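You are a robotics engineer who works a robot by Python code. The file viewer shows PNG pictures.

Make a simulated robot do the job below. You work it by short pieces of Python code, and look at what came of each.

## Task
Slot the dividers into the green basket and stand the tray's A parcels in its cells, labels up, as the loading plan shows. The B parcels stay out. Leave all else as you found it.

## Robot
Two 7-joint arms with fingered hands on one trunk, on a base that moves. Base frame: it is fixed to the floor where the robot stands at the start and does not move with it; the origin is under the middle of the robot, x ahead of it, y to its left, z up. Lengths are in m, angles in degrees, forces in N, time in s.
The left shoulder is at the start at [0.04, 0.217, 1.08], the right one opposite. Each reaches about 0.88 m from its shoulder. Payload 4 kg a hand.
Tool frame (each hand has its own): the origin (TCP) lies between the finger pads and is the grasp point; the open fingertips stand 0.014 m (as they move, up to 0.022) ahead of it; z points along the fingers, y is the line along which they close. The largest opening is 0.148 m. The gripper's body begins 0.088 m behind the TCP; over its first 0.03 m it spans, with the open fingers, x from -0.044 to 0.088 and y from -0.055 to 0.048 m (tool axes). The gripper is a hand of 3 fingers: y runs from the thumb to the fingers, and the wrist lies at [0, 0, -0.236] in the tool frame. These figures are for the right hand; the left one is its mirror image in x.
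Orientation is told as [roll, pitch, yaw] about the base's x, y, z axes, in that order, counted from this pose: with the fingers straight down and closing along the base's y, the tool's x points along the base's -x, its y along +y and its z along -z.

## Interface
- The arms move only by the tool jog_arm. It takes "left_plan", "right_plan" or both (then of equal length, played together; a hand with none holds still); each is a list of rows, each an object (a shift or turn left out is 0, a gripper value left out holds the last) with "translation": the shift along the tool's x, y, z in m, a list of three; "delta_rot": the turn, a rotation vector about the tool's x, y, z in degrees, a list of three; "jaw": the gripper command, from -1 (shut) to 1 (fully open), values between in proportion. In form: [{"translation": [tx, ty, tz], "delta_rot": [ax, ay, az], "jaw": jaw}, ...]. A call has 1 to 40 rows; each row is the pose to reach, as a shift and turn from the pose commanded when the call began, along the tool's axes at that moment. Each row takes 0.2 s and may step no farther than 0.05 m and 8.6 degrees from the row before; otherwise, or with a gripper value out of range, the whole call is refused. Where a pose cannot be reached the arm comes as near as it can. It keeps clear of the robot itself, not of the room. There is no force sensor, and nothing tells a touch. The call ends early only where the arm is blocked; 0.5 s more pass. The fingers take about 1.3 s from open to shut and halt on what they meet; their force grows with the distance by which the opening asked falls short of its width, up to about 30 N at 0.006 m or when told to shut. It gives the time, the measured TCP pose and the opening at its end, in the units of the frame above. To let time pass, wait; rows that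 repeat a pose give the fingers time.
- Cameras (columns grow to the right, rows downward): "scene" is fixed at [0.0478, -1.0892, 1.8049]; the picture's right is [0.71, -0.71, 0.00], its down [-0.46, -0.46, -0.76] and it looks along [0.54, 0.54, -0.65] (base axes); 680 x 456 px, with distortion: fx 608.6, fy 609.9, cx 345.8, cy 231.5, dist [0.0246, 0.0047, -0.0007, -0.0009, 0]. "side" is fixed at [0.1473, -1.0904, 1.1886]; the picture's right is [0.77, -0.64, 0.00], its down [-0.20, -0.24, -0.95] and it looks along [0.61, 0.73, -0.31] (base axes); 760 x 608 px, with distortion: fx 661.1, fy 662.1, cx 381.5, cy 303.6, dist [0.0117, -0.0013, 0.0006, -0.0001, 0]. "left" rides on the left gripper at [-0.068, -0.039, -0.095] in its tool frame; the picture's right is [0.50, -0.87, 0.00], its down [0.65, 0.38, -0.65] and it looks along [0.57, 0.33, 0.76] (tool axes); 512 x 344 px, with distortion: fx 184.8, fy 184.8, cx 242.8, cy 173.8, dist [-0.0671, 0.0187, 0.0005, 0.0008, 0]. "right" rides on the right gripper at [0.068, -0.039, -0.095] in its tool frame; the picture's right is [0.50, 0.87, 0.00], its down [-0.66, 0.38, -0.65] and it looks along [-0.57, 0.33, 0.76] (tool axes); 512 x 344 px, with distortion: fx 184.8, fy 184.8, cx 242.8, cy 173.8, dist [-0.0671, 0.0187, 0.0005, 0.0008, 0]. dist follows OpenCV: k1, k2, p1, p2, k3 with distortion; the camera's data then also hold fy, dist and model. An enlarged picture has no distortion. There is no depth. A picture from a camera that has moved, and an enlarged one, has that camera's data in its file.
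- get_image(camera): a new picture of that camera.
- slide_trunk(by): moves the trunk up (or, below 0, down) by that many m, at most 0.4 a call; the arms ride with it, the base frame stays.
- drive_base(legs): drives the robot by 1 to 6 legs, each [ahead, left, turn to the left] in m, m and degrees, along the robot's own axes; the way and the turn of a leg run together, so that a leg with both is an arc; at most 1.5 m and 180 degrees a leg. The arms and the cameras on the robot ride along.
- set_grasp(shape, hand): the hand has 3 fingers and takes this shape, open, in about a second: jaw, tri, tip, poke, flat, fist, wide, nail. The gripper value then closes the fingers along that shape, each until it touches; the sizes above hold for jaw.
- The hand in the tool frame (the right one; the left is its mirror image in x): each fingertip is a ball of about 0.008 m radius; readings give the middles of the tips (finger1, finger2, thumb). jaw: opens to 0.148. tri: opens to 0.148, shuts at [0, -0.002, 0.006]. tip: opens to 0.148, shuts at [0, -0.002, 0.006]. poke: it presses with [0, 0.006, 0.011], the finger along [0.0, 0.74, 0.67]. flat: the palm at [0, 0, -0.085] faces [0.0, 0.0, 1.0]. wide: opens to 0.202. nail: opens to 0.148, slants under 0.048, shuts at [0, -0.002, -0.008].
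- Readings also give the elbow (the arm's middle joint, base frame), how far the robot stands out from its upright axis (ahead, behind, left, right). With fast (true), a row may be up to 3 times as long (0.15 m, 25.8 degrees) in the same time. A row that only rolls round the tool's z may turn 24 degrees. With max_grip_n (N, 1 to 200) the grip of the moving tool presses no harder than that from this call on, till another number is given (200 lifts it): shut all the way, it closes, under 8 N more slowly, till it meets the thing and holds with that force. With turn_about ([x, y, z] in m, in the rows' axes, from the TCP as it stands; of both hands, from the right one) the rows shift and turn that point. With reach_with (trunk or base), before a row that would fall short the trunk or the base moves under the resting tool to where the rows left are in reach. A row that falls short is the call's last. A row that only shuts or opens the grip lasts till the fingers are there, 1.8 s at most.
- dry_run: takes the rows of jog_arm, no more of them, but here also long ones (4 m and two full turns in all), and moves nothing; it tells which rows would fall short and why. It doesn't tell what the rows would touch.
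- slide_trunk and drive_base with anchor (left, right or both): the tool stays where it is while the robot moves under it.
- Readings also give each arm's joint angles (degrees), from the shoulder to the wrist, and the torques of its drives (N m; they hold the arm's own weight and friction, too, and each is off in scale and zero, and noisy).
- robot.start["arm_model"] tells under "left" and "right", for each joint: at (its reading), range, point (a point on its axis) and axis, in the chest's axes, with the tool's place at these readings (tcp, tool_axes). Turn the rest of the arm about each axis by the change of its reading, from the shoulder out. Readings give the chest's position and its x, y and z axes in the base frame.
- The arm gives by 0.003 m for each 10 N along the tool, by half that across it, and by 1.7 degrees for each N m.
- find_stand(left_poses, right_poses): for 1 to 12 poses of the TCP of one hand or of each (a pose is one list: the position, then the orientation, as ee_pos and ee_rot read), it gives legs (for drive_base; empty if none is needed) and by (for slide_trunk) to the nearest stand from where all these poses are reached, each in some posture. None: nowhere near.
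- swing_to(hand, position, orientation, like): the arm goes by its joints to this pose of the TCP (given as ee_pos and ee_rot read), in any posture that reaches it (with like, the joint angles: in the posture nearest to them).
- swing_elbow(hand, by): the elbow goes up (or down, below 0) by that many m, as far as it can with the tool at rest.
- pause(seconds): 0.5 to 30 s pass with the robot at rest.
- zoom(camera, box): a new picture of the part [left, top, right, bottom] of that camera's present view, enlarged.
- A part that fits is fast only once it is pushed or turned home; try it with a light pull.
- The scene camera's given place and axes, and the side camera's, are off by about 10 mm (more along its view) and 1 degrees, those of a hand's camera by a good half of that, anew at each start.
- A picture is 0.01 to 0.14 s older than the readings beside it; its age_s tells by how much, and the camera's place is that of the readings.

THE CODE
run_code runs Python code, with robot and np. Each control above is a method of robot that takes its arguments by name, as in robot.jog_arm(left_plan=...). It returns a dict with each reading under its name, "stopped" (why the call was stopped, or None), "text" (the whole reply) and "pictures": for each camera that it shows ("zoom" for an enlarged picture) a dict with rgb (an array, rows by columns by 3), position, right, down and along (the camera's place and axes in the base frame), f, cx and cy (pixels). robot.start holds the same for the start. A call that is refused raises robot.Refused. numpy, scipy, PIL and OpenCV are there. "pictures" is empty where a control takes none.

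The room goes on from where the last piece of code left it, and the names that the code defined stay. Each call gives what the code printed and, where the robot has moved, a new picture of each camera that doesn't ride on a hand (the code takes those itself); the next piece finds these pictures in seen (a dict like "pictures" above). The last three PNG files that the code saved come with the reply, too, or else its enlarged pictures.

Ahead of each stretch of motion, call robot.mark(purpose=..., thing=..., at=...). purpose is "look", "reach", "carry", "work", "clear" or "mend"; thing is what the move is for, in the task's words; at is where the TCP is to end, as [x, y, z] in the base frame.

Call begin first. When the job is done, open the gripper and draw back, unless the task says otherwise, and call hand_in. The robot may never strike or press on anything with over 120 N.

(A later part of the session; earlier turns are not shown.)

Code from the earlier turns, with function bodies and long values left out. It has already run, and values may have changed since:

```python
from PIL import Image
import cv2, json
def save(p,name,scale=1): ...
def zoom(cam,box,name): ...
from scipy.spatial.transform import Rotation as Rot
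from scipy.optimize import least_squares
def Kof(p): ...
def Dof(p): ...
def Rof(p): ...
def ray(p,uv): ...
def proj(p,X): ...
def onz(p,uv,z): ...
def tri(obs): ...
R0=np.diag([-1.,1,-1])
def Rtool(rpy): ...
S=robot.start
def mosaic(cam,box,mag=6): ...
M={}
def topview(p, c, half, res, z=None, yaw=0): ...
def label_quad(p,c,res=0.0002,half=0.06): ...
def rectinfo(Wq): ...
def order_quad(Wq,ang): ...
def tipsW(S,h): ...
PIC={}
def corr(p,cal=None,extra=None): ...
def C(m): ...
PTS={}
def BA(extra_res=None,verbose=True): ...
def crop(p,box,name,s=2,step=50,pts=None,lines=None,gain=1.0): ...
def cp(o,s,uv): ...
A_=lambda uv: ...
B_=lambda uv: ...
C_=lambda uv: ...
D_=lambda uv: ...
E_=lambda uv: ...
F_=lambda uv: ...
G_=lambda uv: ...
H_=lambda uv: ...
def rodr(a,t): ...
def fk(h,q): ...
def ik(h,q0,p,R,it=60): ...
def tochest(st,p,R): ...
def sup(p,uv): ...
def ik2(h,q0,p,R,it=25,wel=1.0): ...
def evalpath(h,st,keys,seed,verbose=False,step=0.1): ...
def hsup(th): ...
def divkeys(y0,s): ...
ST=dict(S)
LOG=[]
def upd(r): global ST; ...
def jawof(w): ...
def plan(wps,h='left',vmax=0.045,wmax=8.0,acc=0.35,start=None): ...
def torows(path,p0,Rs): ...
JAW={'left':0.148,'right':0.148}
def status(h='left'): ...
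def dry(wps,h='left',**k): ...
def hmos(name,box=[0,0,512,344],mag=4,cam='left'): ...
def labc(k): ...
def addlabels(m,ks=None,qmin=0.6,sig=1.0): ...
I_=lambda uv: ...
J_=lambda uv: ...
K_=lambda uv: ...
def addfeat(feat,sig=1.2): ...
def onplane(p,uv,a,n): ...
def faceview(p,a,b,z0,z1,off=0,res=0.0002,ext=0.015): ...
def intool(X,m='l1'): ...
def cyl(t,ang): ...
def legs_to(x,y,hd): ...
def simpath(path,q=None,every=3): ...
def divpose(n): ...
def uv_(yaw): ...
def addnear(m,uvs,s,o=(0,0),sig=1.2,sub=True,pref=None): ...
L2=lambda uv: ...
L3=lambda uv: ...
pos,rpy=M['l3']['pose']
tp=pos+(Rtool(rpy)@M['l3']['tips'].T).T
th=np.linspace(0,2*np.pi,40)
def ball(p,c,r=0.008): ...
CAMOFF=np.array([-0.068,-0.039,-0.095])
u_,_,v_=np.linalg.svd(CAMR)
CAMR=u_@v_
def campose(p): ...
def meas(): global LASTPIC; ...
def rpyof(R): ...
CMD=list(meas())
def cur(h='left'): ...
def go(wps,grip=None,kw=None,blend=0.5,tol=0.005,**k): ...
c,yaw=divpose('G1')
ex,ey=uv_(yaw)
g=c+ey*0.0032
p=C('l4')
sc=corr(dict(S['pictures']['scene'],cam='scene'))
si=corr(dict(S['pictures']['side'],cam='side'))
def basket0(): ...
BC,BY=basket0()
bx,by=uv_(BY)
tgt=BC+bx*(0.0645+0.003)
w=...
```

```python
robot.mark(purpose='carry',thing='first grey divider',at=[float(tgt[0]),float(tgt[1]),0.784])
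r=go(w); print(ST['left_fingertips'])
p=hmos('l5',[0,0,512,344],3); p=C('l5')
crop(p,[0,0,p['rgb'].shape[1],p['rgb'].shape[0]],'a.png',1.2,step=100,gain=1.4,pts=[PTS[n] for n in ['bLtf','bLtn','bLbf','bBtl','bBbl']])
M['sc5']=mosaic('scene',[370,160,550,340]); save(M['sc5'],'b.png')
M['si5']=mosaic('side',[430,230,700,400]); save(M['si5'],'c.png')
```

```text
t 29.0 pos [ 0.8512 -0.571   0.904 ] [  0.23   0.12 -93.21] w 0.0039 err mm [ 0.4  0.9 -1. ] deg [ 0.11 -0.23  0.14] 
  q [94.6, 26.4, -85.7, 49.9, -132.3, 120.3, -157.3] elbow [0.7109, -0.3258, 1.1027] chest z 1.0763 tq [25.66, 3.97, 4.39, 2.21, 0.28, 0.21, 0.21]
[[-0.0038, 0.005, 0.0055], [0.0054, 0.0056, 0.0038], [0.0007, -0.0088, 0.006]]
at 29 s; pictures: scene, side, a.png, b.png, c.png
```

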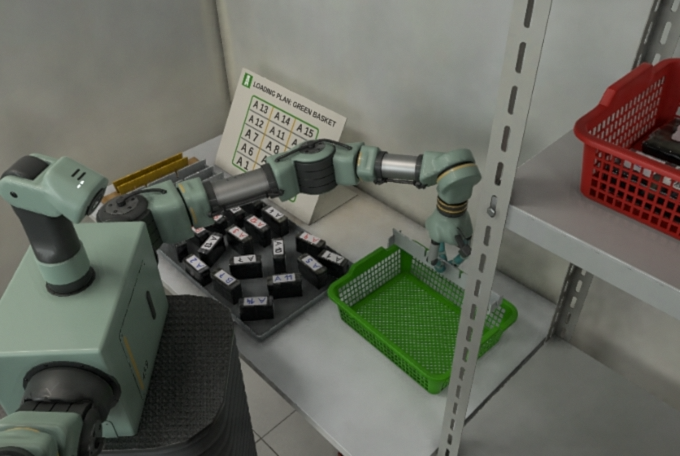

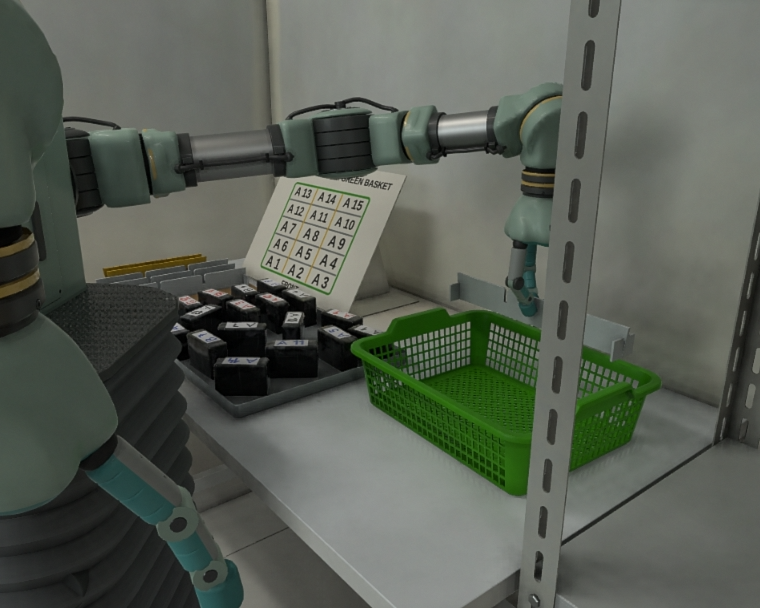

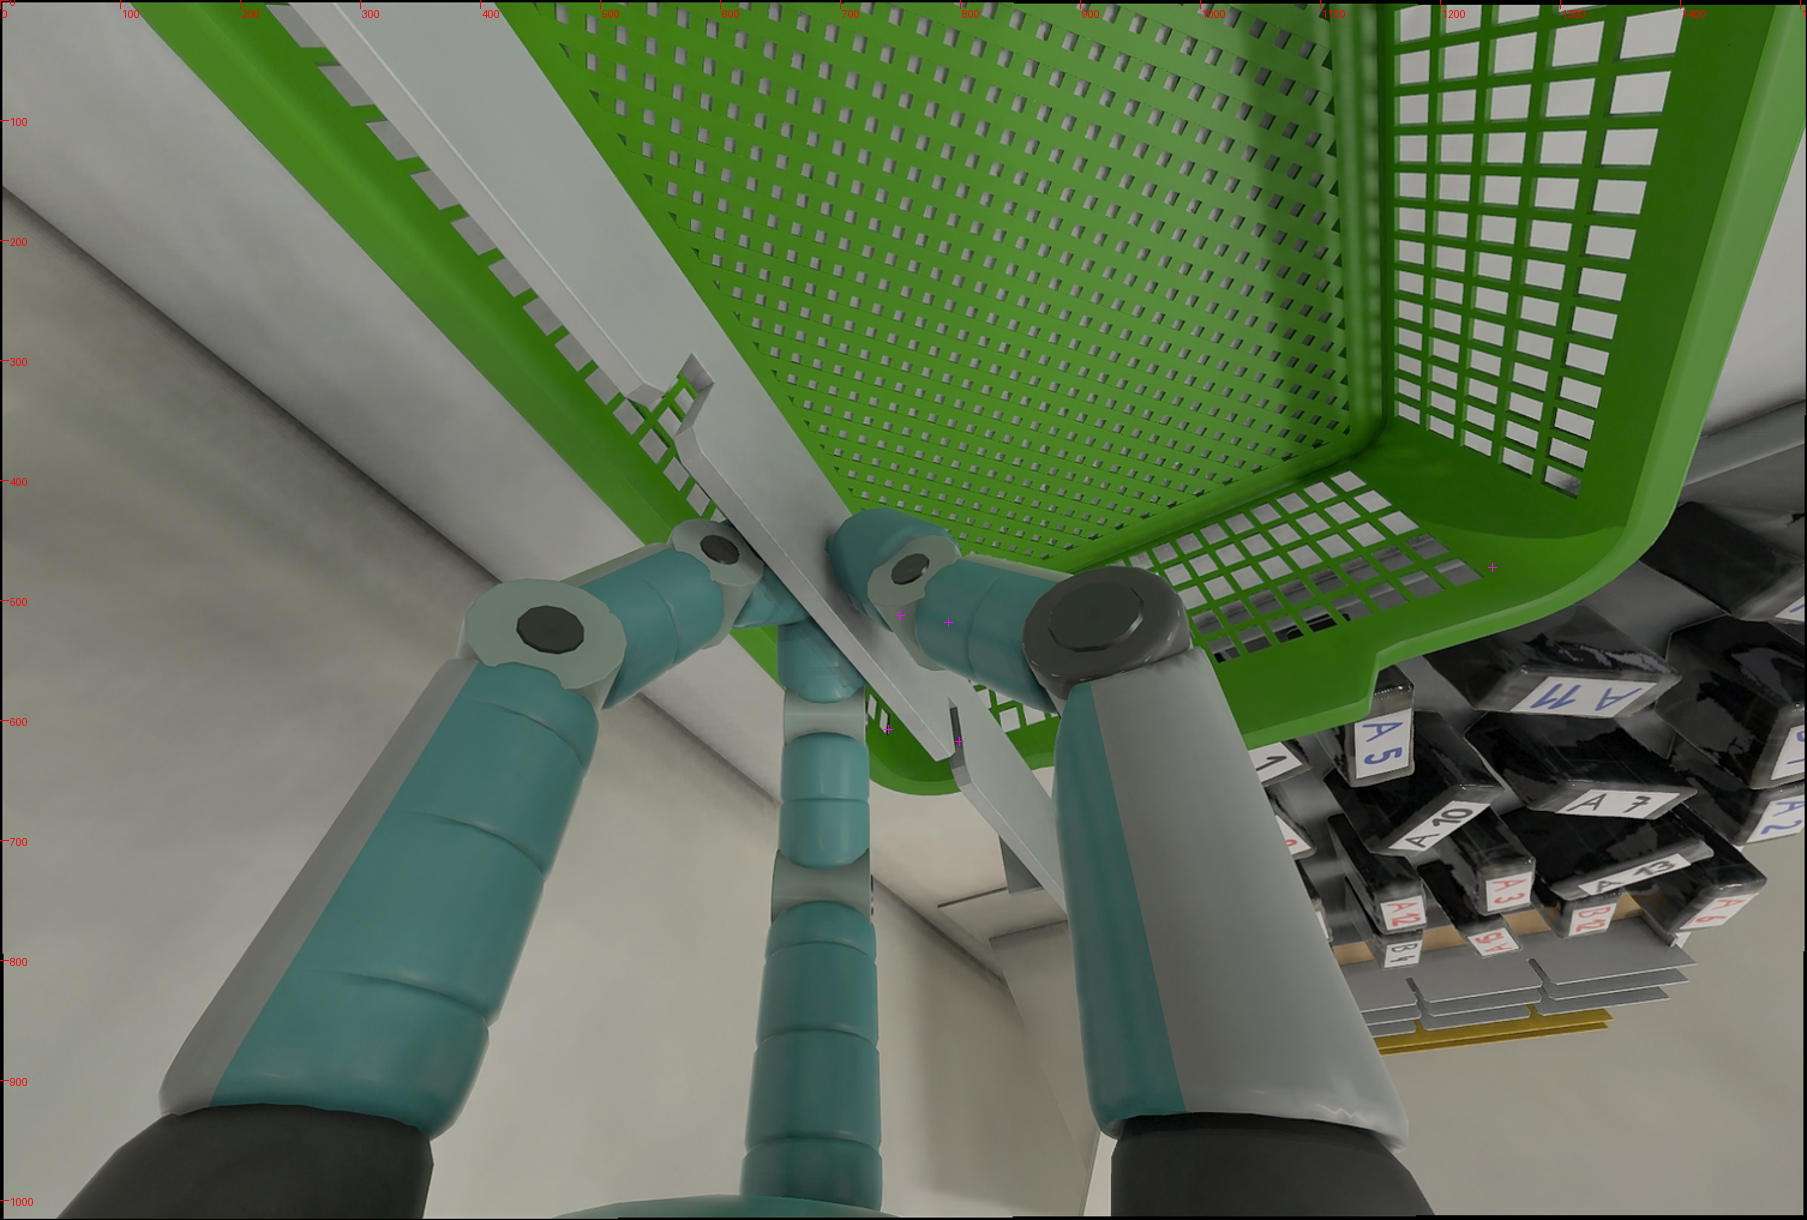

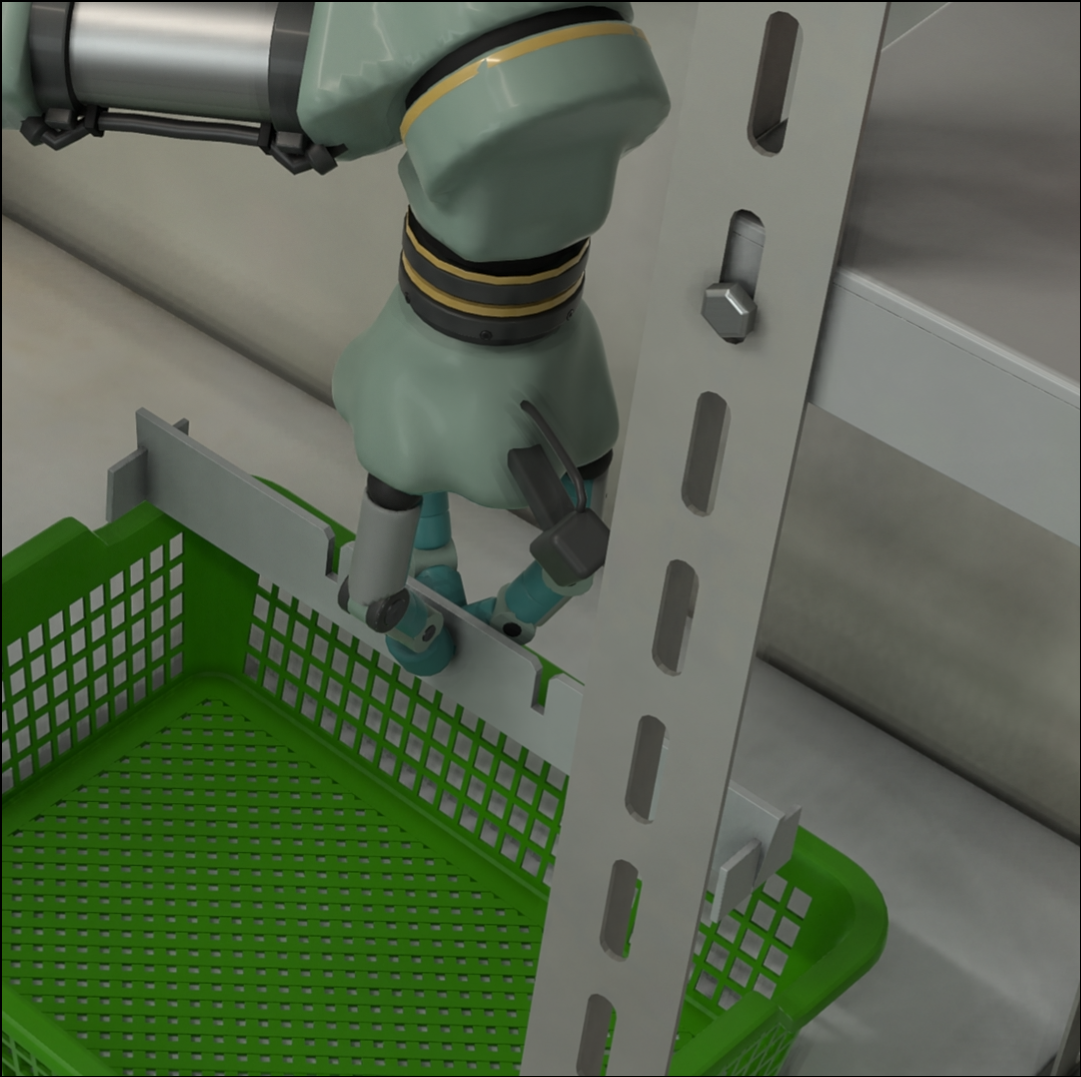

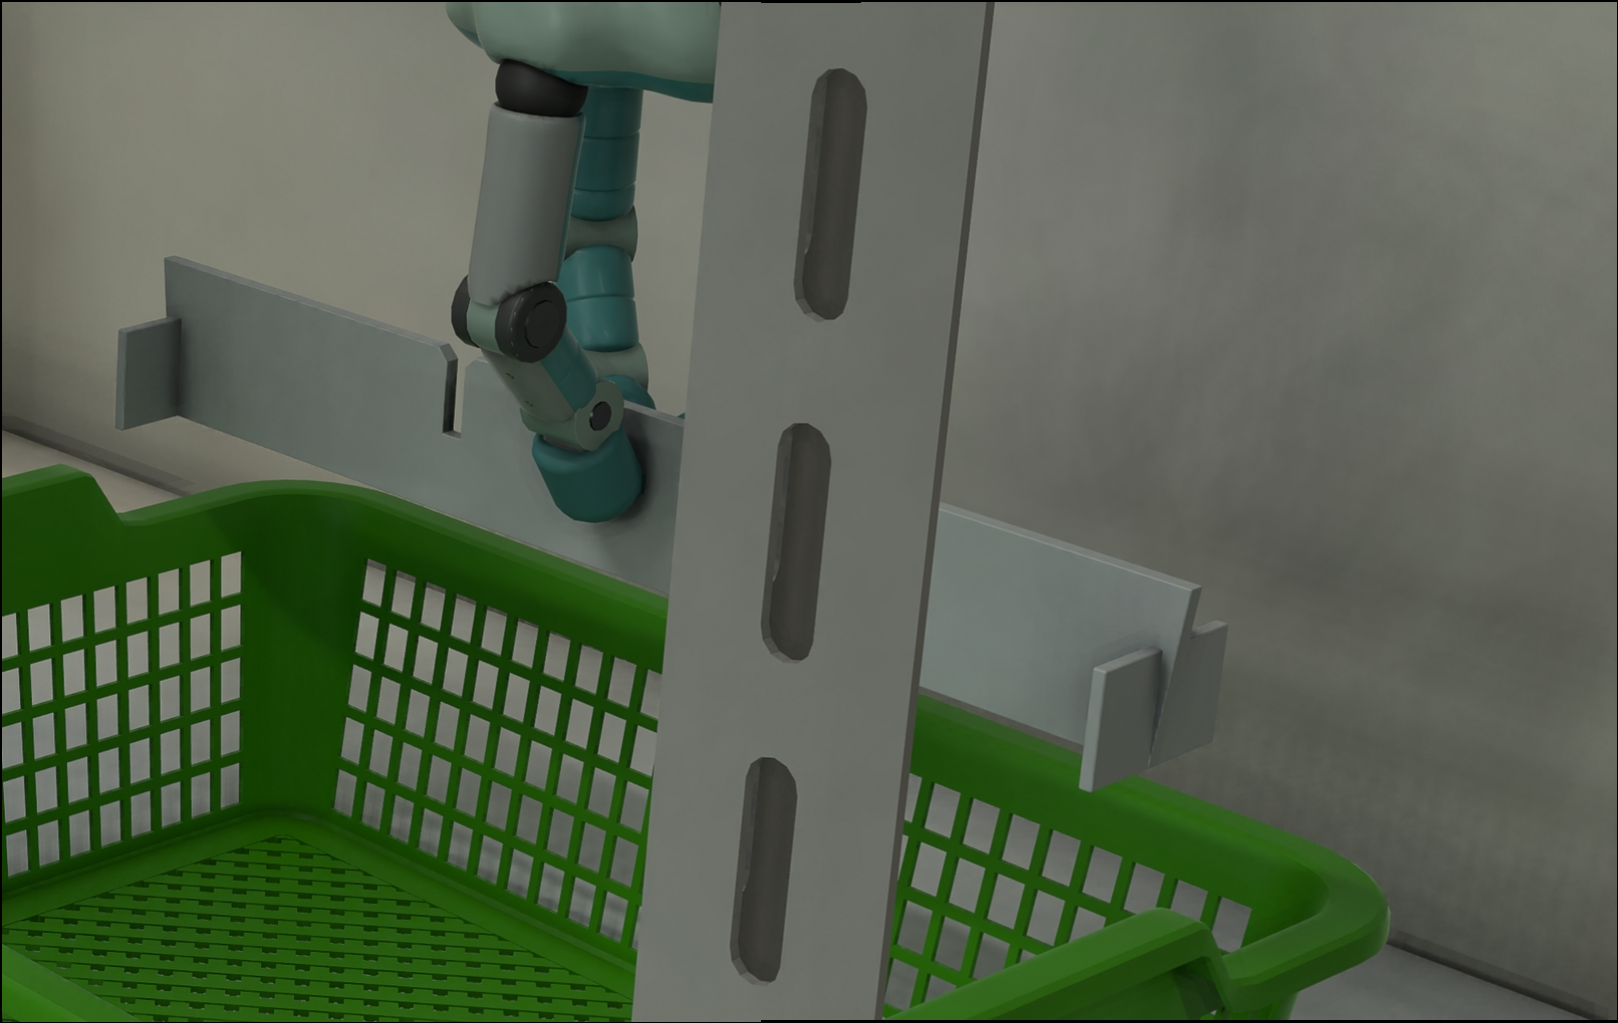

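```python
from scipy.ndimage import map_coordinates
L5=lambda uv:('l5',cp((0,0),1.2,uv))
addlabels('l5',qmin=0.5,sig=1.2)
addfeat({'bLtn':[L5((1484,576))],'G2near':[L5((1696,964))],'G3near':[L5((1689,980))],'G4near':[L5((1670,996))],'Y1near':[L5((1612,1018))],'Y2near':[L5((1607,1027))],'bBtl':[L5((887,733))]},1.5)
BA()
GS=dict(Lt=0.1437,Lb=0.139,H=0.040,t=0.0016,sp=0.0466,sw=0.0028,sd=0.0205,ch=0.003,fu=0.139,ft=0.003,fw=0.0213,fh=0.025)
YS=dict(Lt=0.111,Lb=0.107,H=0.040,t=0.0016,sp=0.043,sw=0.0028,sd=0.0205,ch=0.0035)
def prism(poly,t): return np.array([[u,s*t,w] for u,w in poly for s in(-1,1)])
def greyparts(s):
    H=s['H'];sp,sw,ch=s['sp'],s['sw'],s['ch']; out=[prism([(-sp+sw,0),(sp-sw,0),(sp-sw,H-ch),(sp-sw-ch,H),(-sp+sw+ch,H),(-sp+sw,H-ch)],s['t']),prism([(-sp-.01,0),(sp+.01,0),(sp+.01,H-s['sd']),(-sp-.01,H-s['sd'])],s['t'])]
    for g in(-1,1):
        out.append(prism([(g*(sp+sw),0),(g*s['Lb'],0),(g*s['Lt'],H),(g*(sp+sw+ch),H),(g*(sp+sw),H-ch)],s['t']))
        out.append(prism([(g*s['fu'],0),(g*s['fu'],s['fh']),(g*(s['fu']-s['ft']),s['fh']),(g*(s['fu']-s['ft']),0)],s['fw']))
    return out
def yelparts(s):
    H=s['H'];sp,sw,ch=s['sp'],s['sw'],s['ch']; out=[prism([(-2*sp,s['sd']),(2*sp,s['sd']),(2*sp,H),(-2*sp,H)],s['t'])]
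    for c in(-sp,0,sp):
        a=sp/2-sw; out.append(prism([(c-a,H),(c+a,H),(c+a,ch),(c+a-ch,0),(c-a+ch,0),(c-a,ch)],s['t']))
    for g in(-1,1):
        a=1.5*sp+sw; out.append(prism([(g*a,H),(g*s['Lt'],H),(g*s['Lb'],0),(g*(a+ch),0),(g*a,ch)],s['t']))
    return out
def poseR(x): return Rot.from_euler('xyz',x[3:6],degrees=True).as_matrix()
def pj(p,X):
    c=(X-p['position'])@p['_R'].T; c[:,2]=np.maximum(c[:,2],1e-3); return c[:,:2]/c[:,2:]*p['f']+[p['cx'],p['cy']]
def isgrey(c): return (c.max(1)-c.min(1))<0.22*c.max(1)+4
def isyel(c): return (c[:,2]<0.55*c[:,0])&(c[:,0]>c[:,1]*1.02)
def isteal(c): return (c[:,0]<0.75*c[:,1])&(c[:,2]>0.75*c[:,1])
def fitobj(views,partsfn,shape,x0,prior,free=(),test=isgrey,searches=(10,6,3,3),others=(),verbose=True,gmin=2.0,mask=None):
    x0=np.array(x0,float); x=np.r_[x0,[shape[k] for k in free]]; xs=x.copy(); pr=np.r_[prior,[0.003]*len(free)]
    vs=[]
    for p in views:
        p=dict(p); p['_R']=Rof(p); p['_g']=cv2.GaussianBlur(p['rgb'].astype(np.float32),(0,0),0.8); vs.append(p)
    def verts(x):
        s=dict(shape); s.update(zip(free,x[6:])); R=poseR(x); return [v@R.T+x[:3] for v in partsfn(s)]
    for sr in searches:
        Ps=verts(x); allv=np.vstack(Ps); offs=np.cumsum([0]+[len(v) for v in Ps]); data=[]
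        for p in vs:
            Hh,Ww=p['rgb'].shape[:2]; m=np.zeros((Hh,Ww),np.uint8); edges=[]
            for o,v in zip(offs,Ps):
                if (((v-p['position'])@p['_R'][2])<0.005).any(): continue
                u=pj(p,v); hi=cv2.convexHull(u.astype(np.float32),returnPoints=False).ravel(); cv2.fillConvexPoly(m,np.round(u[hi]*8).astype(np.int32),1,shift=3)
                edges+=[(o+hi[i],o+hi[(i+1)%len(hi)],u.mean(0)) for i in range(len(hi))]
            occ=np.zeros((Hh,Ww),np.uint8)
            for v in others:
                if (((v-p['position'])@p['_R'][2])<0.005).any(): continue
                cv2.fillConvexPoly(occ,np.round(cv2.convexHull(pj(p,v).astype(np.float32))[:,0]).astype(np.int32),1)
            U=pj(p,allv); I=[];J=[];T=[];N=[]
            for i,j,cen in edges:
                n=int(min(np.linalg.norm(U[j]-U[i])/4,70))
                if n<1: continue
                d=(U[j]-U[i])/np.linalg.norm(U[j]-U[i]); nn=np.array([d[1],-d[0]]); nn=nn if nn@(U[i]-cen)>0 else -nn
                for t in (np.arange(n)+.5)/n: I.append(i);J.append(j);T.append(t);N.append(nn)
            if not I: continue
            I,J,T,N=map(np.array,(I,J,T,N)); q=pj(p,allv[I]*(1-T[:,None])+allv[J]*T[:,None])
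            ok=(q[:,0]>14)&(q[:,0]<Ww-14)&(q[:,1]>14)&(q[:,1]<Hh-14); I,J,T,N,q=I[ok],J[ok],T[ok],N[ok],q[ok]
            o2=np.round(q+2.5*N).astype(int); ok=(m[o2[:,1],o2[:,0]]==0)&(occ[o2[:,1],o2[:,0]]==0); I,J,T,N,q=I[ok],J[ok],T[ok],N[ok],q[ok]
            if len(I)==0: continue
            ss=np.arange(-sr-3,sr+3.01,0.5); G=q[:,None]+ss[None,:,None]*N[:,None]
            col=np.stack([map_coordinates(p['_g'][...,k],[G[...,1],G[...,0]],order=1,mode='nearest') for k in range(3)],-1)
            gr=np.linalg.norm(np.gradient(col,axis=1),axis=2)*2
            ins=test(col.reshape(-1,3)).reshape(col.shape[:2]); teal=isteal(col.reshape(-1,3)).reshape(col.shape[:2])
            sc_=gr[:,6:-6]*ins[:,1:-11]*np.where(ins[:,11:-1],0.6,1)*np.exp(-0.5*(ss[6:-6]/sr)**2)
            k=sc_.argmax(1)+6; ar=np.arange(len(k)); good=(sc_.max(1)>gmin)&(k>6)&(k<len(ss)-7)
            g0,g1,g2=gr[ar,k-1],gr[ar,k],gr[ar,k+1]; dl=np.clip(0.5*(g0-g2)/np.minimum(g0-2*g1+g2,-1e-6),-1,1)*0.5
            tq=q+(ss[k]+dl)[:,None]*N
            data.append((p,I[good],J[good],T[good],N[good],tq[good]))
        def res(x):
            a=np.vstack(verts(x)); out=[((pj(p,a[I]*(1-T[:,None])+a[J]*T[:,None])-tq)*N).sum(1)/1.0 for p,I,J,T,N,tq in data]
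            return np.concatenate(out+[(x-xs)/pr])
        x=least_squares(res,x,loss='cauchy',f_scale=max(0.7,sr/5),x_scale=pr).x
    r=res(x); k=0; info=[]
    for p,I,*_ in data: info.append((len(I),round(float((np.abs(r[k:k+len(I)])<1).mean()),2) if len(I) else 0)); k+=len(I)
    if verbose: print('pose',x[:3].round(4),x[3:6].round(2),dict(zip(free,x[6:].round(4))),info)
    return x
def wire(partsfn,shape,x):
    out=[]
    for v in partsfn(shape):
        v=v@poseR(x).T+x[:3]; n=len(v)//2
        out+=[np.vstack([v[0::2],v[:1]]),np.vstack([v[1::2],v[1:2]])]
    return out
x0=[0.849,-0.571,0.870,0,0,-93.3]; PR=[.005,.005,.005,5,3,3]
xa=fitobj([C('sc5'),C('si5')],greyparts,GS,x0,PR,searches=(20,10,6,3,3))
xa=fitobj([C('sc5'),C('si5')],greyparts,GS,xa,PR,free=('Lt','H','fu','fw','fh','sp','t','ft'),searches=(6,4,3,3))
GS2=dict(GS); GS2.update(zip(('Lt','H','fu','fw','fh','sp','t','ft'),xa[6:]))
xb=fitobj([C('l5')],greyparts,GS2,xa[:6],PR,searches=(20,10,6,3,3))
a=crop(C('si5'),[80,220,1280,820],None,1,step=0,lines=wire(greyparts,GS2,xa)); b=crop(C('l5'),[150,0,1350,800],None,1,step=0,lines=wire(greyparts,GS2,xa))
Image.fromarray(np.vstack([np.array(a),np.array(b)])).save('a.png')
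```

```text
l5 [('A11', array([1.2, 3.6])), ('A5', array([1.8, 3.7])), ('A10', array([1.5, 4.8])), ('A7', array([0.8, 4.8])), ('A13', array([1. , 5.4])), ('A15', array([1.8, 7. ]))]
scene [-0.    0.24  0.92] [-8.1  9.8  7.5] sd [0.13 0.11 0.1 ] [2.5 2.8 3.3]
side [-0.56 -0.3  -0.41] [ 3.5 -2.3  6.1] sd [0.1  0.11 0.1 ] [1.8 1.6 2.3]
left [ 0.11 -0.08 -0.3 ] [ 6.1 -0.8  5.8] sd [0.11 0.1  0.1 ] [1.4 1.  1.1]
right [ 0.27 -0.17  0.16] [-1.7  0.4  0.7] sd [0.15 0.14 0.14] [1.1 1.  1.3]
sc0 70 med 0.38 bad [('G1s2a', np.float64(3.1))] 
si0 74 med 0.25 bad [] 
r0 40 med 0.33 bad [] (array([ 0.01, -0.01,  0.01]), array([-0.,  0.,  0.]))
l0 13 med 0.24 bad [] (array([-0.01,  0.05, -0.01]), array([0.2, 0. , 0. ]))
l1 17 med 0.54 bad [] (array([-0.05, -0.04,  0.  ]), array([-0.2,  0.2,  0.3]))
l2 28 med 0.56 bad [('G1s2a', np.float64(8.6))] (array([ 0.01, -0.07, -0.02]), array([-0.6, -0. , -0.1]))
l3 20 med 0.59 bad [] (array([0.03, 0.03, 0.09]), array([ 0.5,  0. , -0.2]))
sc1 8 med 1.73 bad [('G1s2a', np.float64(3.3))] 
l5 31 med 0.24 bad [] (array([ 0.01,  0.03, -0.07]), array([ 0.1, -0.2, -0. ]))
pt sd mm [1.1    1.314  1.2206]
pose [ 0.8516 -0.5666  0.8706] [ -0.08   0.56 -91.88] {} [(392, 0.82), (496, 0.72)]
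pose [ 0.8518 -0.5665  0.8706] [  0.33   0.74 -91.56] {'Lt': np.float64(0.1429), 'H': np.float64(0.0399), 'fu': np.float64(0.1385), 'fw': np.float64(0.0209), 'fh': np.float64(0.0256), 'sp': np.float64(0.0458), 't': np.float64(0.0018), 'ft': np.float64(0.0034)} [(393, 0.92), (512, 0.83)]
pose [ 0.8499 -0.5697  0.8718] [  0.32   0.36 -92.09] {} [(327, 0.91)]
at 29 s; pictures: a.png
```

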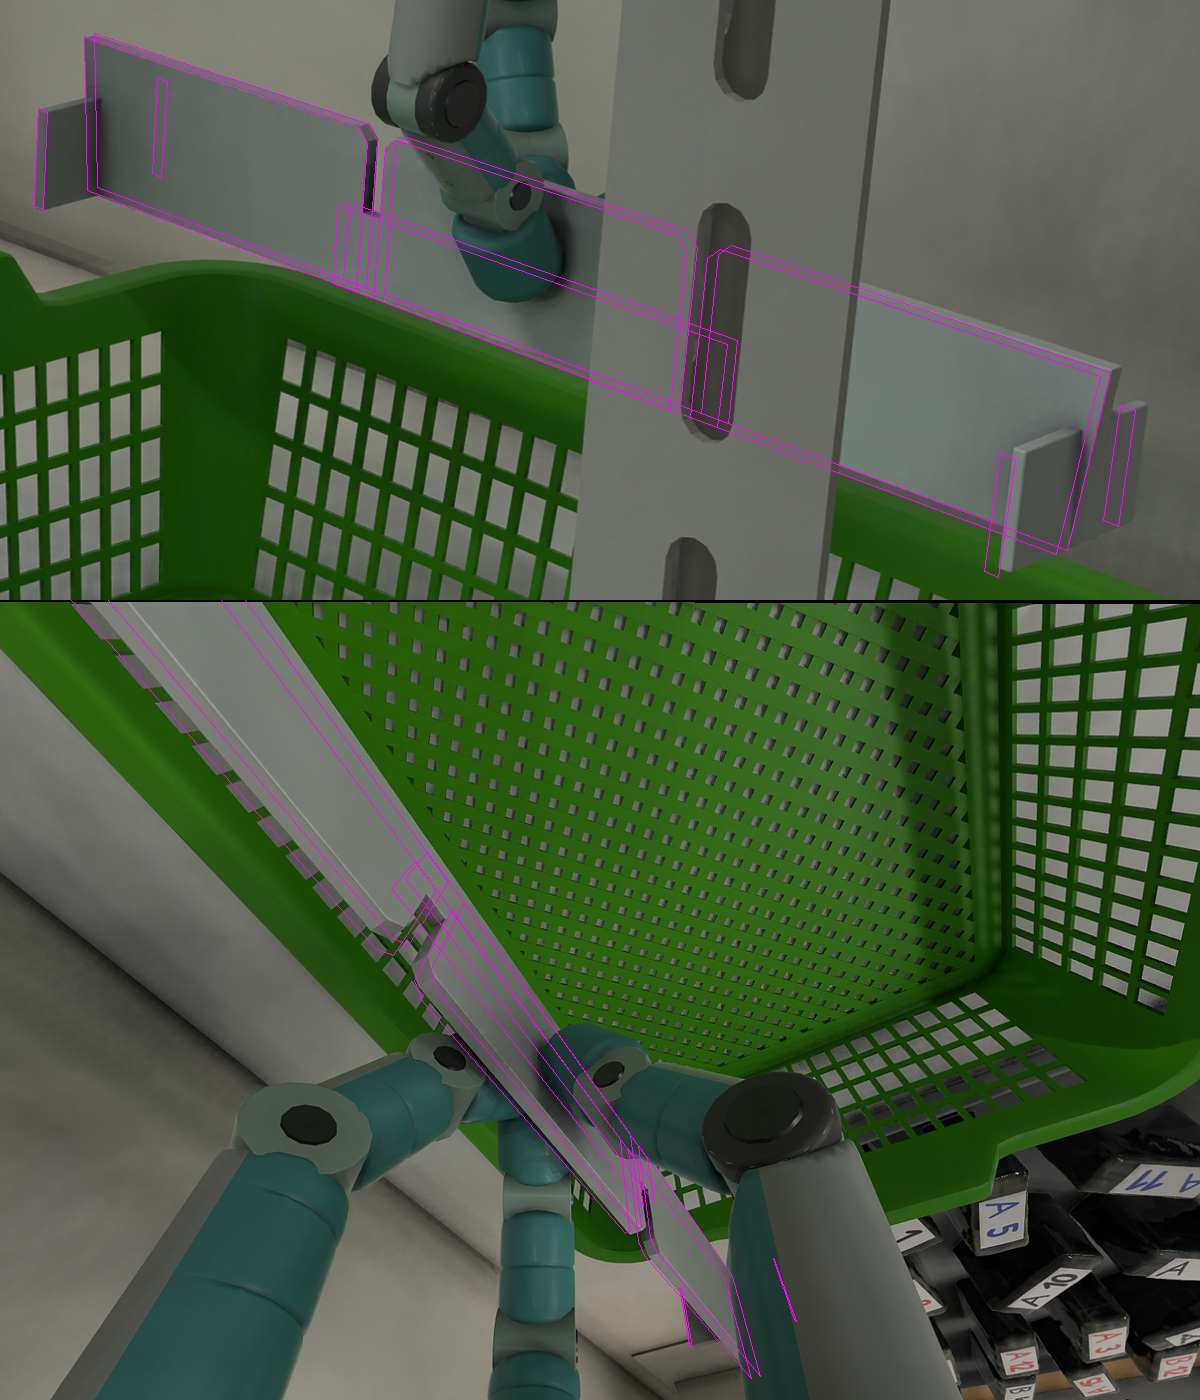

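```python
tiles=[crop(C('si5'),[90,240,240,440],None,3,step=0,gain=1.3),crop(C('si5'),[1070,575,1240,805],None,3,step=0,gain=1.3).crop((0,0,510,690)),crop(C('sc5'),[90,390,210,540],None,4,step=0,gain=1.3),crop(C('sc5'),[700,780,820,930],None,4,step=0,gain=1.3)]
im=Image.new('RGB',(1920,690)); x=0
for t in tiles: im.paste(t,(x,0)); x+=t.width
im.save('a.png')
```

```text
at 29 s; pictures: a.png
```

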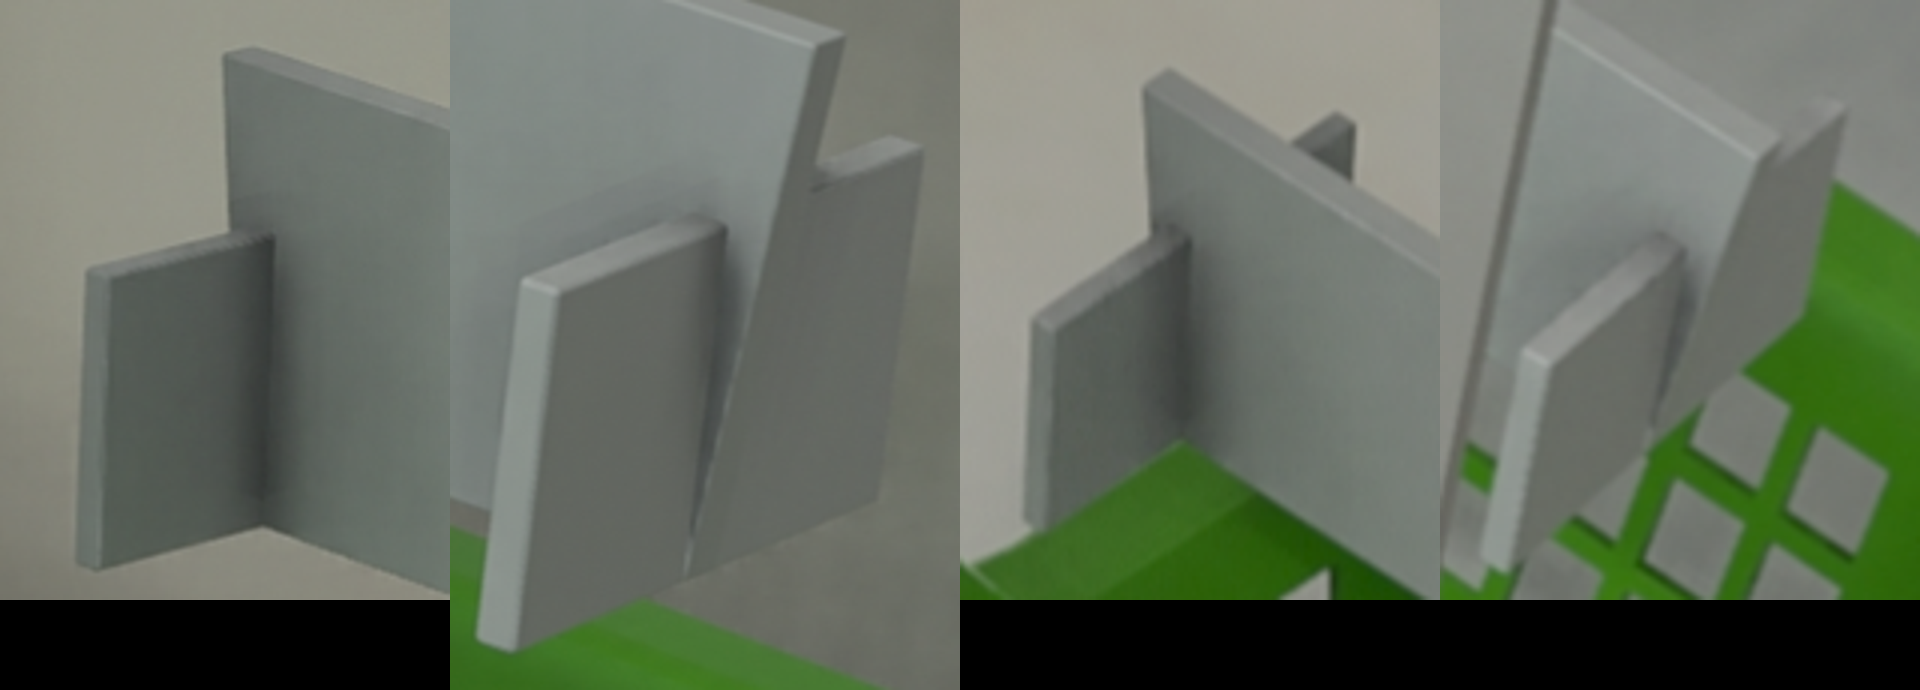

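```python
a_=lambda uv:('si5',cp((90,240),3,uv)); b_=lambda uv:('si5',cp((1070,575),3,(uv[0]-450,uv[1]))); c_=lambda uv:('sc5',cp((90,390),4,(uv[0]-960,uv[1]))); d_=lambda uv:('sc5',cp((700,780),4,(uv[0]-1440,uv[1])))
pk=[('-Lt,-t,H',a_((222,55))),('-Lt,t,H',a_((253,47))),('-fu,-fw,fh',a_((87,270))),('-fu+ft,-fw,fh',a_((109,278))),('-fu,-fw,0',a_((77,563))),('-fu+ft,-fw,0',a_((98,571))),('-fu+ft,-t,0',a_((263,526))),
('Lt,-t,H',b_((814,46))),('Lt,t,H',b_((845,35))),('fu-ft,-fw,fh',b_((523,281))),('fu,-fw,fh',b_((556,293))),('fu-ft,-fw,0',b_((477,638))),('fu,-fw,0',b_((513,653))),('fu,fw,fh',b_((924,147))),('fu-ft,fw,fh',b_((892,136))),('fu,fw,0',b_((877,500))),
('-Lt,-t,H',c_((1143,86))),('-Lt,t,H',c_((1168,67))),('-fu,-fw,fh',c_((1032,318))),('-fu+ft,-fw,fh',c_((1053,331))),('-fu+ft,-fw,0',c_((1044,533))),('-fu,fw,fh',c_((1337,112))),('-fu+ft,fw,fh',c_((1357,124))),('-fu+ft,-t,0',c_((1183,439))),
('Lt,-t,H',d_((1757,159))),('fu-ft,-fw,fh',d_((1523,347))),('fu,-fw,fh',d_((1547,362))),('fu,-fw,0',d_((1505,574))),('fu,fw,fh',d_((1846,109))),('fu,fw,0',d_((1805,317))),
('-sp-sw,-t,H-sd',('si5',(443,431))),('-sp+sw,-t,H-sd',('si5',(461,437))),('-sp-sw,-t,H-sd',('sc5',(327,572))),('sp-sw,-t,H-sd',('sc5',(533,708))),('sp+sw,-t,H-sd',('sc5',(543,714)))]
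fr=('Lt','H','t','fu','ft','fw','fh','sp','sw','sd'); cc={m:C(m) for m in('si5','sc5')}
def rs(x):
    s=dict(GS); s.update(zip(fr,x[6:])); return np.concatenate([proj(cc[m],poseR(x)@np.array(eval(e,{},s))+x[:3])[0]-uv for e,(m,uv) in pk])
s=least_squares(rs,np.r_[xa[:6],[GS[k] for k in fr]],x_scale=np.r_[[1e-3]*3,[1]*3,[1e-3]*len(fr)]); print(s.x[:6],dict(zip(fr,s.x[6:].round(4))),np.abs(s.fun).max(),s.fun.std())
GS.update(zip(fr,s.x[6:])); GS['Lb']=GS['fu']; xa=s.x[:6]
xs_={m:fitobj([C(m)],greyparts,GS,xa,[.003,.003,.003,2,1,1],searches=(20,10,6,3,3) if m=='l5' else (4,3,3)) for m in('sc5','si5','l5')}
xa=fitobj([C('sc5'),C('si5')],greyparts,GS,xa,PR,searches=(4,3,3))
x4=fitobj([C('l4')],greyparts,GS,[0.671,0.1411,0.7545,0,0,-3.3],[.003,.003,.001,2,1,1],searches=(12,6,3,3))
def inhand(x,m):
    pos,R=campose(M[m]); d=PIC.get(m,np.zeros(6)); pos=pos+Rof(M[m]).T@d[3:]; return R.T@(x[:3]-pos),Rot.from_matrix(R0@R.T@poseR(x)).as_euler('xyz',degrees=True)
print('in hand at grasp',inhand(x4,'l4')); print('in hand now',inhand(xs_['l5'],'l5'),inhand(xa,'l5'))
```

```text
[  0.8505  -0.5688   0.8721   0.412   -0.0125 -92.1986] {'Lt': np.float64(0.145), 'H': np.float64(0.0396), 't': np.float64(0.0016), 'fu': np.float64(0.1404), 'ft': np.float64(0.0026), 'fw': np.float64(0.0208), 'fh': np.float64(0.0256), 'sp': np.float64(0.0472), 'sw': np.float64(0.0025), 'sd': np.float64(0.0199)} 2.3730686290612084 0.5748712565262228
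pose [ 0.8484 -0.57    0.8742] [ -0.4   -0.2  -92.36] {} [(447, 0.96)]
pose [ 0.8487 -0.5698  0.8728] [ -0.5   -0.08 -92.32] {} [(506, 0.74)]
pose [ 0.8501 -0.568   0.8708] [ -0.74   0.16 -92.19] {} [(328, 0.92)]
pose [ 0.8501 -0.5688  0.8722] [ -0.57  -0.02 -92.18] {} [(445, 0.95), (504, 0.73)]
pose [0.6693 0.1406 0.7561] [ 0.05 -0.03 -3.04] {} [(335, 0.91)]
in hand at grasp (array([ 0.0019, -0.002 ,  0.0321]), array([ 0.1087, -0.0717,  0.5564]))
in hand now (array([ 0.0023, -0.0014,  0.033 ]), array([-0.9926,  0.0206,  1.0314])) (array([ 0.0015, -0.0013,  0.0317]), array([-0.8312, -0.1528,  1.0465]))
at 29 s; pictures: none, as the robot has not moved
```

```python
def rrect(a,b,r,z,n=7):
    t=np.linspace(0,np.pi/2,n); out=[]
    for k,(sx,sy) in enumerate([(1,1),(-1,1),(-1,-1),(1,-1)]):
        out+=[[sx*(a-r)+r*np.cos(x+k*np.pi/2),sy*(b-r)+r*np.sin(x+k*np.pi/2),z] for x in t]
    return np.array(out)
BS=dict(a=0.137,b=0.168,r=0.037,z1=0.083,z2=0.092,ins=0.004,a0=0.113,b0=0.143,r0=0.015,sl=0.16)
def basparts(s):
    return [np.vstack([rrect(s['a'],s['b'],s['r'],s['z1']),rrect(s['a']-s['ins'],s['b']-s['ins'],s['r']-s['ins'],s['z2'])]),
            np.vstack([rrect(s['a0'],s['b0'],s['r0'],0.0),rrect(s['a0']+s['sl']*.08,s['b0']+s['sl']*.08,s['r0']+s['sl']*.08,0.08)])]
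def isgreen(c): return (c[:,1]>1.25*c[:,0])&(c[:,1]>1.6*c[:,2])
fr=('a','b','r','z1','z2','ins','a0','b0','r0')
xb=np.array([0.7834,-0.568,0.747,0,0,-3.35])
for it in range(3):
    xb=fitobj([C(m) for m in('sc0','si0','l5','r0')],basparts,BS,xb[:6],[.003,.003,.003,0.01,0.01,1],free=fr,test=isgreen,searches=(20,10,6,3) if it==0 else (6,3,3),gmin=6); BS.update(zip(fr,xb[6:]))
def wireB(x):
    out=[]
    for v in basparts(BS):
        v=v@poseR(x).T+x[:3]; n=len(v)//2; out+=[np.vstack([v[:n],v[:1]]),np.vstack([v[n:],v[n:n+1]])]
    return out
ex,ey=uv_(xb[5]); B=lambda X:np.array([(X-xb[:3])@ex,(X-xb[:3])@ey,X[2]])
for n in ['bLtf','bLtn','bLbf','bBtl','bBbl','bBtr','bFbr']: print(n,B(PTS[n]))
crop(C('sc0'),[1500,560,2750,1560],'a.png',0.9,step=0,lines=wireB(xb))
c,yaw=divpose('Y1')
xy=fitobj([C('l1'),C('l2'),C('sc1'),C('si1')],yelparts,YS,[c[0],c[1],0.7555,0,0,yaw],[.003,.003,.003,2,.5,1],free=('Lt','Lb','sp','sw','sd','H'),test=isyel,searches=(8,5,3,3))
a,b=PTS['Y1near'],PTS['Y1far']; print(a,b)
Image.fromarray(np.vstack([faceview(C(m),a,b,0.745,0.805,-0.0016) for m in ('l1','l2')])).save('b.png')
```

```text
pose [ 0.7855 -0.5676  0.7499] [-0.14  0.01 -3.51] {'a': np.float64(0.1358), 'b': np.float64(0.1687), 'r': np.float64(0.0341), 'z1': np.float64(0.0811), 'z2': np.float64(0.087), 'ins': np.float64(0.0008), 'a0': np.float64(0.1101), 'b0': np.float64(0.1447), 'r0': np.float64(0.0134)} [(349, 0.88), (452, 0.82), (145, 0.92), (156, 0.81)]
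pose [ 0.7855 -0.5676  0.7499] [-0.14  0.02 -3.52] {'a': np.float64(0.1358), 'b': np.float64(0.1686), 'r': np.float64(0.0341), 'z1': np.float64(0.0811), 'z2': np.float64(0.087), 'ins': np.float64(0.0008), 'a0': np.float64(0.1101), 'b0': np.float64(0.1446), 'r0': np.float64(0.0135)} [(349, 0.89), (450, 0.82), (145, 0.91), (156, 0.84)]
pose [ 0.7855 -0.5676  0.7499] [-0.14  0.02 -3.52] {'a': np.float64(0.1358), 'b': np.float64(0.1686), 'r': np.float64(0.0341), 'z1': np.float64(0.0811), 'z2': np.float64(0.087), 'ins': np.float64(0.0008), 'a0': np.float64(0.1101), 'b0': np.float64(0.1446), 'r0': np.float64(0.0135)} [(349, 0.89), (450, 0.81), (145, 0.91), (156, 0.84)]
bLtf [0.0976 0.1539 0.8232]
bLtn [-0.0988  0.1537  0.8233]
bLbf [0.091  0.1426 0.7576]
bBtl [0.1212 0.1312 0.8228]
bBbl [0.1117 0.1285 0.755 ]
bBtr [ 0.1225 -0.1313  0.8229]
bFbr [-0.1097 -0.1271  0.7548]
pose [0.6824 0.3257 0.7541] [ 0.09  0.05 -2.93] {'Lt': np.float64(0.1123), 'Lb': np.float64(0.1073), 'sp': np.float64(0.0434), 'sw': np.float64(0.0028), 'sd': np.float64(0.0207), 'H': np.float64(0.0406)} [(373, 0.96), (372, 0.88), (176, 0.86), (172, 0.92)]
[0.5703 0.3298 0.795 ] [0.7932 0.3202 0.794 ]
at 29 s; pictures: a.png, b.png
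```

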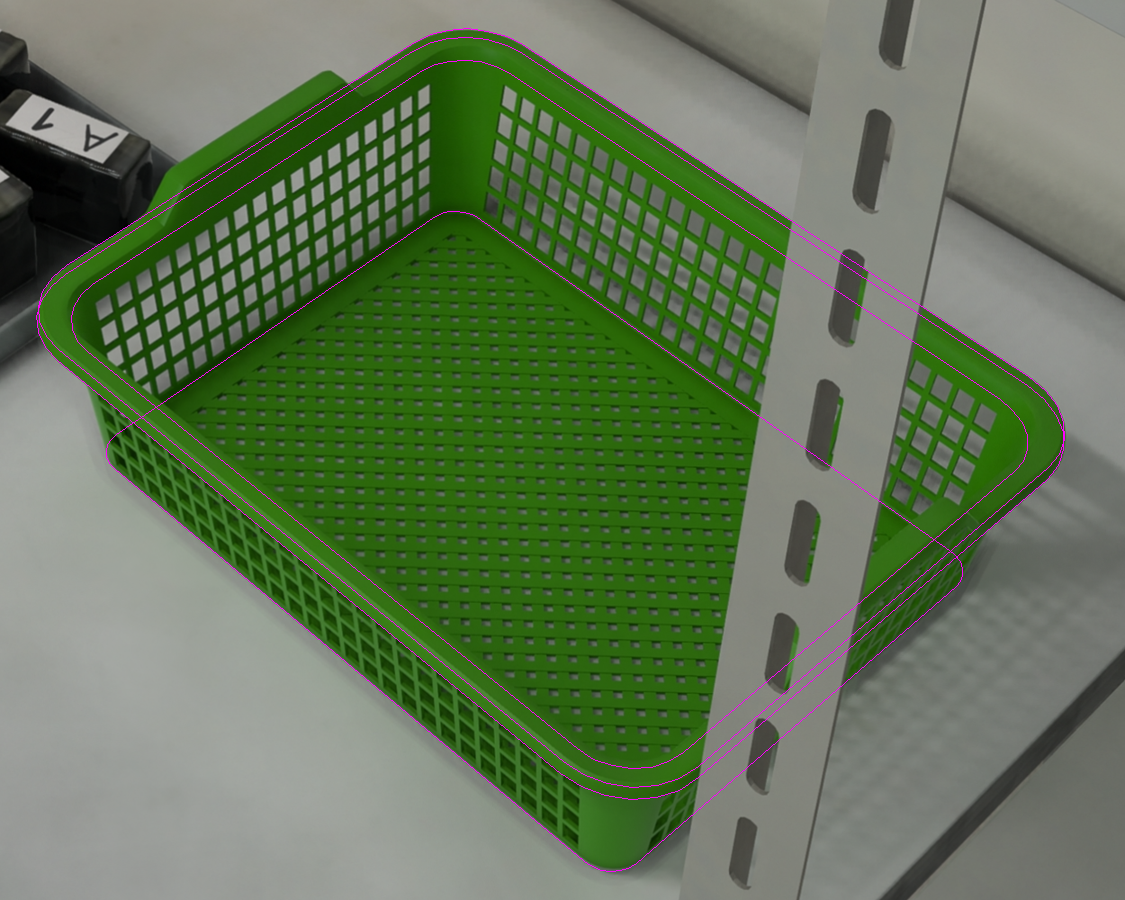

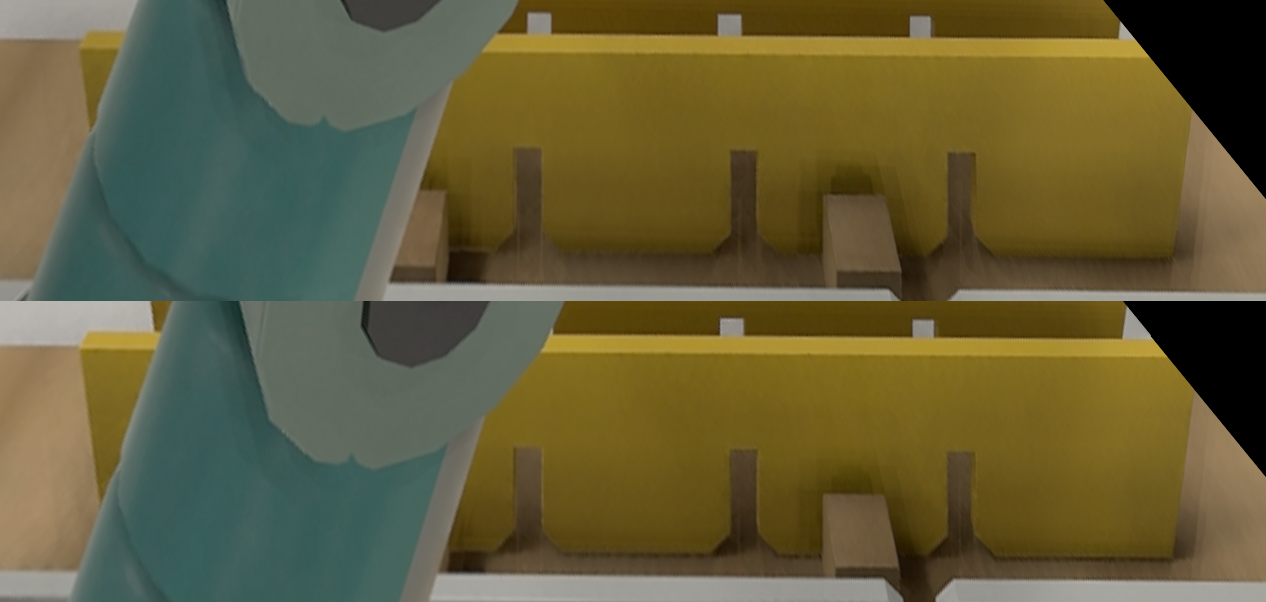

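```python
YS.update(Lt=0.1123,Lb=0.1073,sp=0.0433,sw=0.0028,sd=0.0205,H=0.040); GS.update(H=0.040,sp=0.047,sw=0.0027,sd=0.0203)
BC=np.array([0.7852,-0.5676,0]); BY=-3.5; bx,by=uv_(BY); PITCH=0.0433; FLOOR=0.751
def inB(X): X=np.array(X); return np.array([(X[:3]-BC)@bx,(X[:3]-BC)@by,X[2]])
def fromB(a,b,z): return BC+a*bx+b*by+np.array([0,0,z])
def setgrip(x):
    global GRIP
    p,R=CMD; GRIP=(R.T@(np.array(x[:3])-p),R.T@poseR(x)); print('grip',GRIP[0],Rot.from_matrix(R0@GRIP[1]).as_euler('xyz',degrees=True).round(2))
def handfor(pos,rpy,**k):
    R=Rot.from_euler('xyz',rpy,degrees=True).as_matrix()@GRIP[1].T; return dict(p=np.array(pos)-R@GRIP[0],R=R,**k)
def objnow():
    p,R=CMD; return np.r_[p+R@GRIP[0],Rot.from_matrix(R@GRIP[1]).as_euler('xyz',degrees=True)]
setgrip([0.8501,-0.5686,0.8715,-0.6,0.03,-92.2])
def look3(tag,lbox=[40,0,400,290]):
    hmos('l'+tag,lbox,3); M['sc'+tag]=mosaic('scene',[335,225,525,375]); M['si'+tag]=mosaic('side',[375,290,665,440],mag=5)
def showB(x,n): print(n,'in basket mm',(inB(x)*1e3).round(1),'roll,pitch,yaw',np.round([x[3],x[4],x[5]-BY],2))
robot.mark(purpose='carry',thing='first grey divider',at=[0.852,-0.572,0.783])
o=fromB(1.5*PITCH,0,0)
r=go([handfor(o+[0,0,0.835],[0,0,BY-90],v=0.03),handfor(o+[0,0,0.765],[0,0,BY-90],v=0.025)])
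look3('6'); x0=objnow(); showB(x0,'expected')
xf=fitobj([C('sc6'),C('si6')],greyparts,GS,x0,[.003,.003,.003,2,1,1],searches=(10,6,3,3)); showB(xf,'fixed')
xl=fitobj([C('l6')],greyparts,GS,x0,[.003,.003,.003,2,1,1],searches=(10,6,3,3)); showB(xl,'hand'); print(inhand(xl,'l6'))
a=crop(C('sc6'),[250,50,1140,800],None,1,step=0,lines=wire(greyparts,GS,xf)); b=crop(C('l6'),[100,50,1000,800],None,1,step=0,gain=1.2)
Image.fromarray(np.hstack([np.array(a),np.array(b)])).save('a.png')
```

```text
grip [ 0.0028 -0.0011  0.033 ] [-0.71 -0.03  1.08]
t 30.7 pos [ 0.8521 -0.5741  0.7963] [  0.53  -0.11 -94.38] w 0.0039 err mm [ 1.6  0.3 -1.7] deg [-0.13  0.2   0.2 ] 
  q [83.6, 26.3, -83.4, 50.1, -131.7, 107.6, -151.6] elbow [0.7114, -0.3257, 1.0431] chest z 1.0763 tq [25.37, 4.07, 4.13, 2.09, 0.28, 0.21, 0.2]
expected in basket mm [ 65.7   0.2 764.1] roll,pitch,yaw [ -0.09  -0.07 -89.9 ]
pose [ 0.8514 -0.5722  0.7644] [  0.1   -0.19 -93.2 ] {} [(356, 0.94), (355, 0.87)]
fixed in basket mm [ 66.4  -0.5 764.4] roll,pitch,yaw [  0.1   -0.19 -89.7 ]
pose [ 0.8509 -0.5722  0.7639] [  0.15  -0.05 -93.37] {} [(325, 0.96)]
hand in basket mm [ 65.8  -0.5 763.9] roll,pitch,yaw [  0.15  -0.05 -89.87]
(array([ 0.0016, -0.0016,  0.0319]), array([-0.4073,  0.0743,  0.9913]))
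at 31 s; pictures: scene, side, a.png
```

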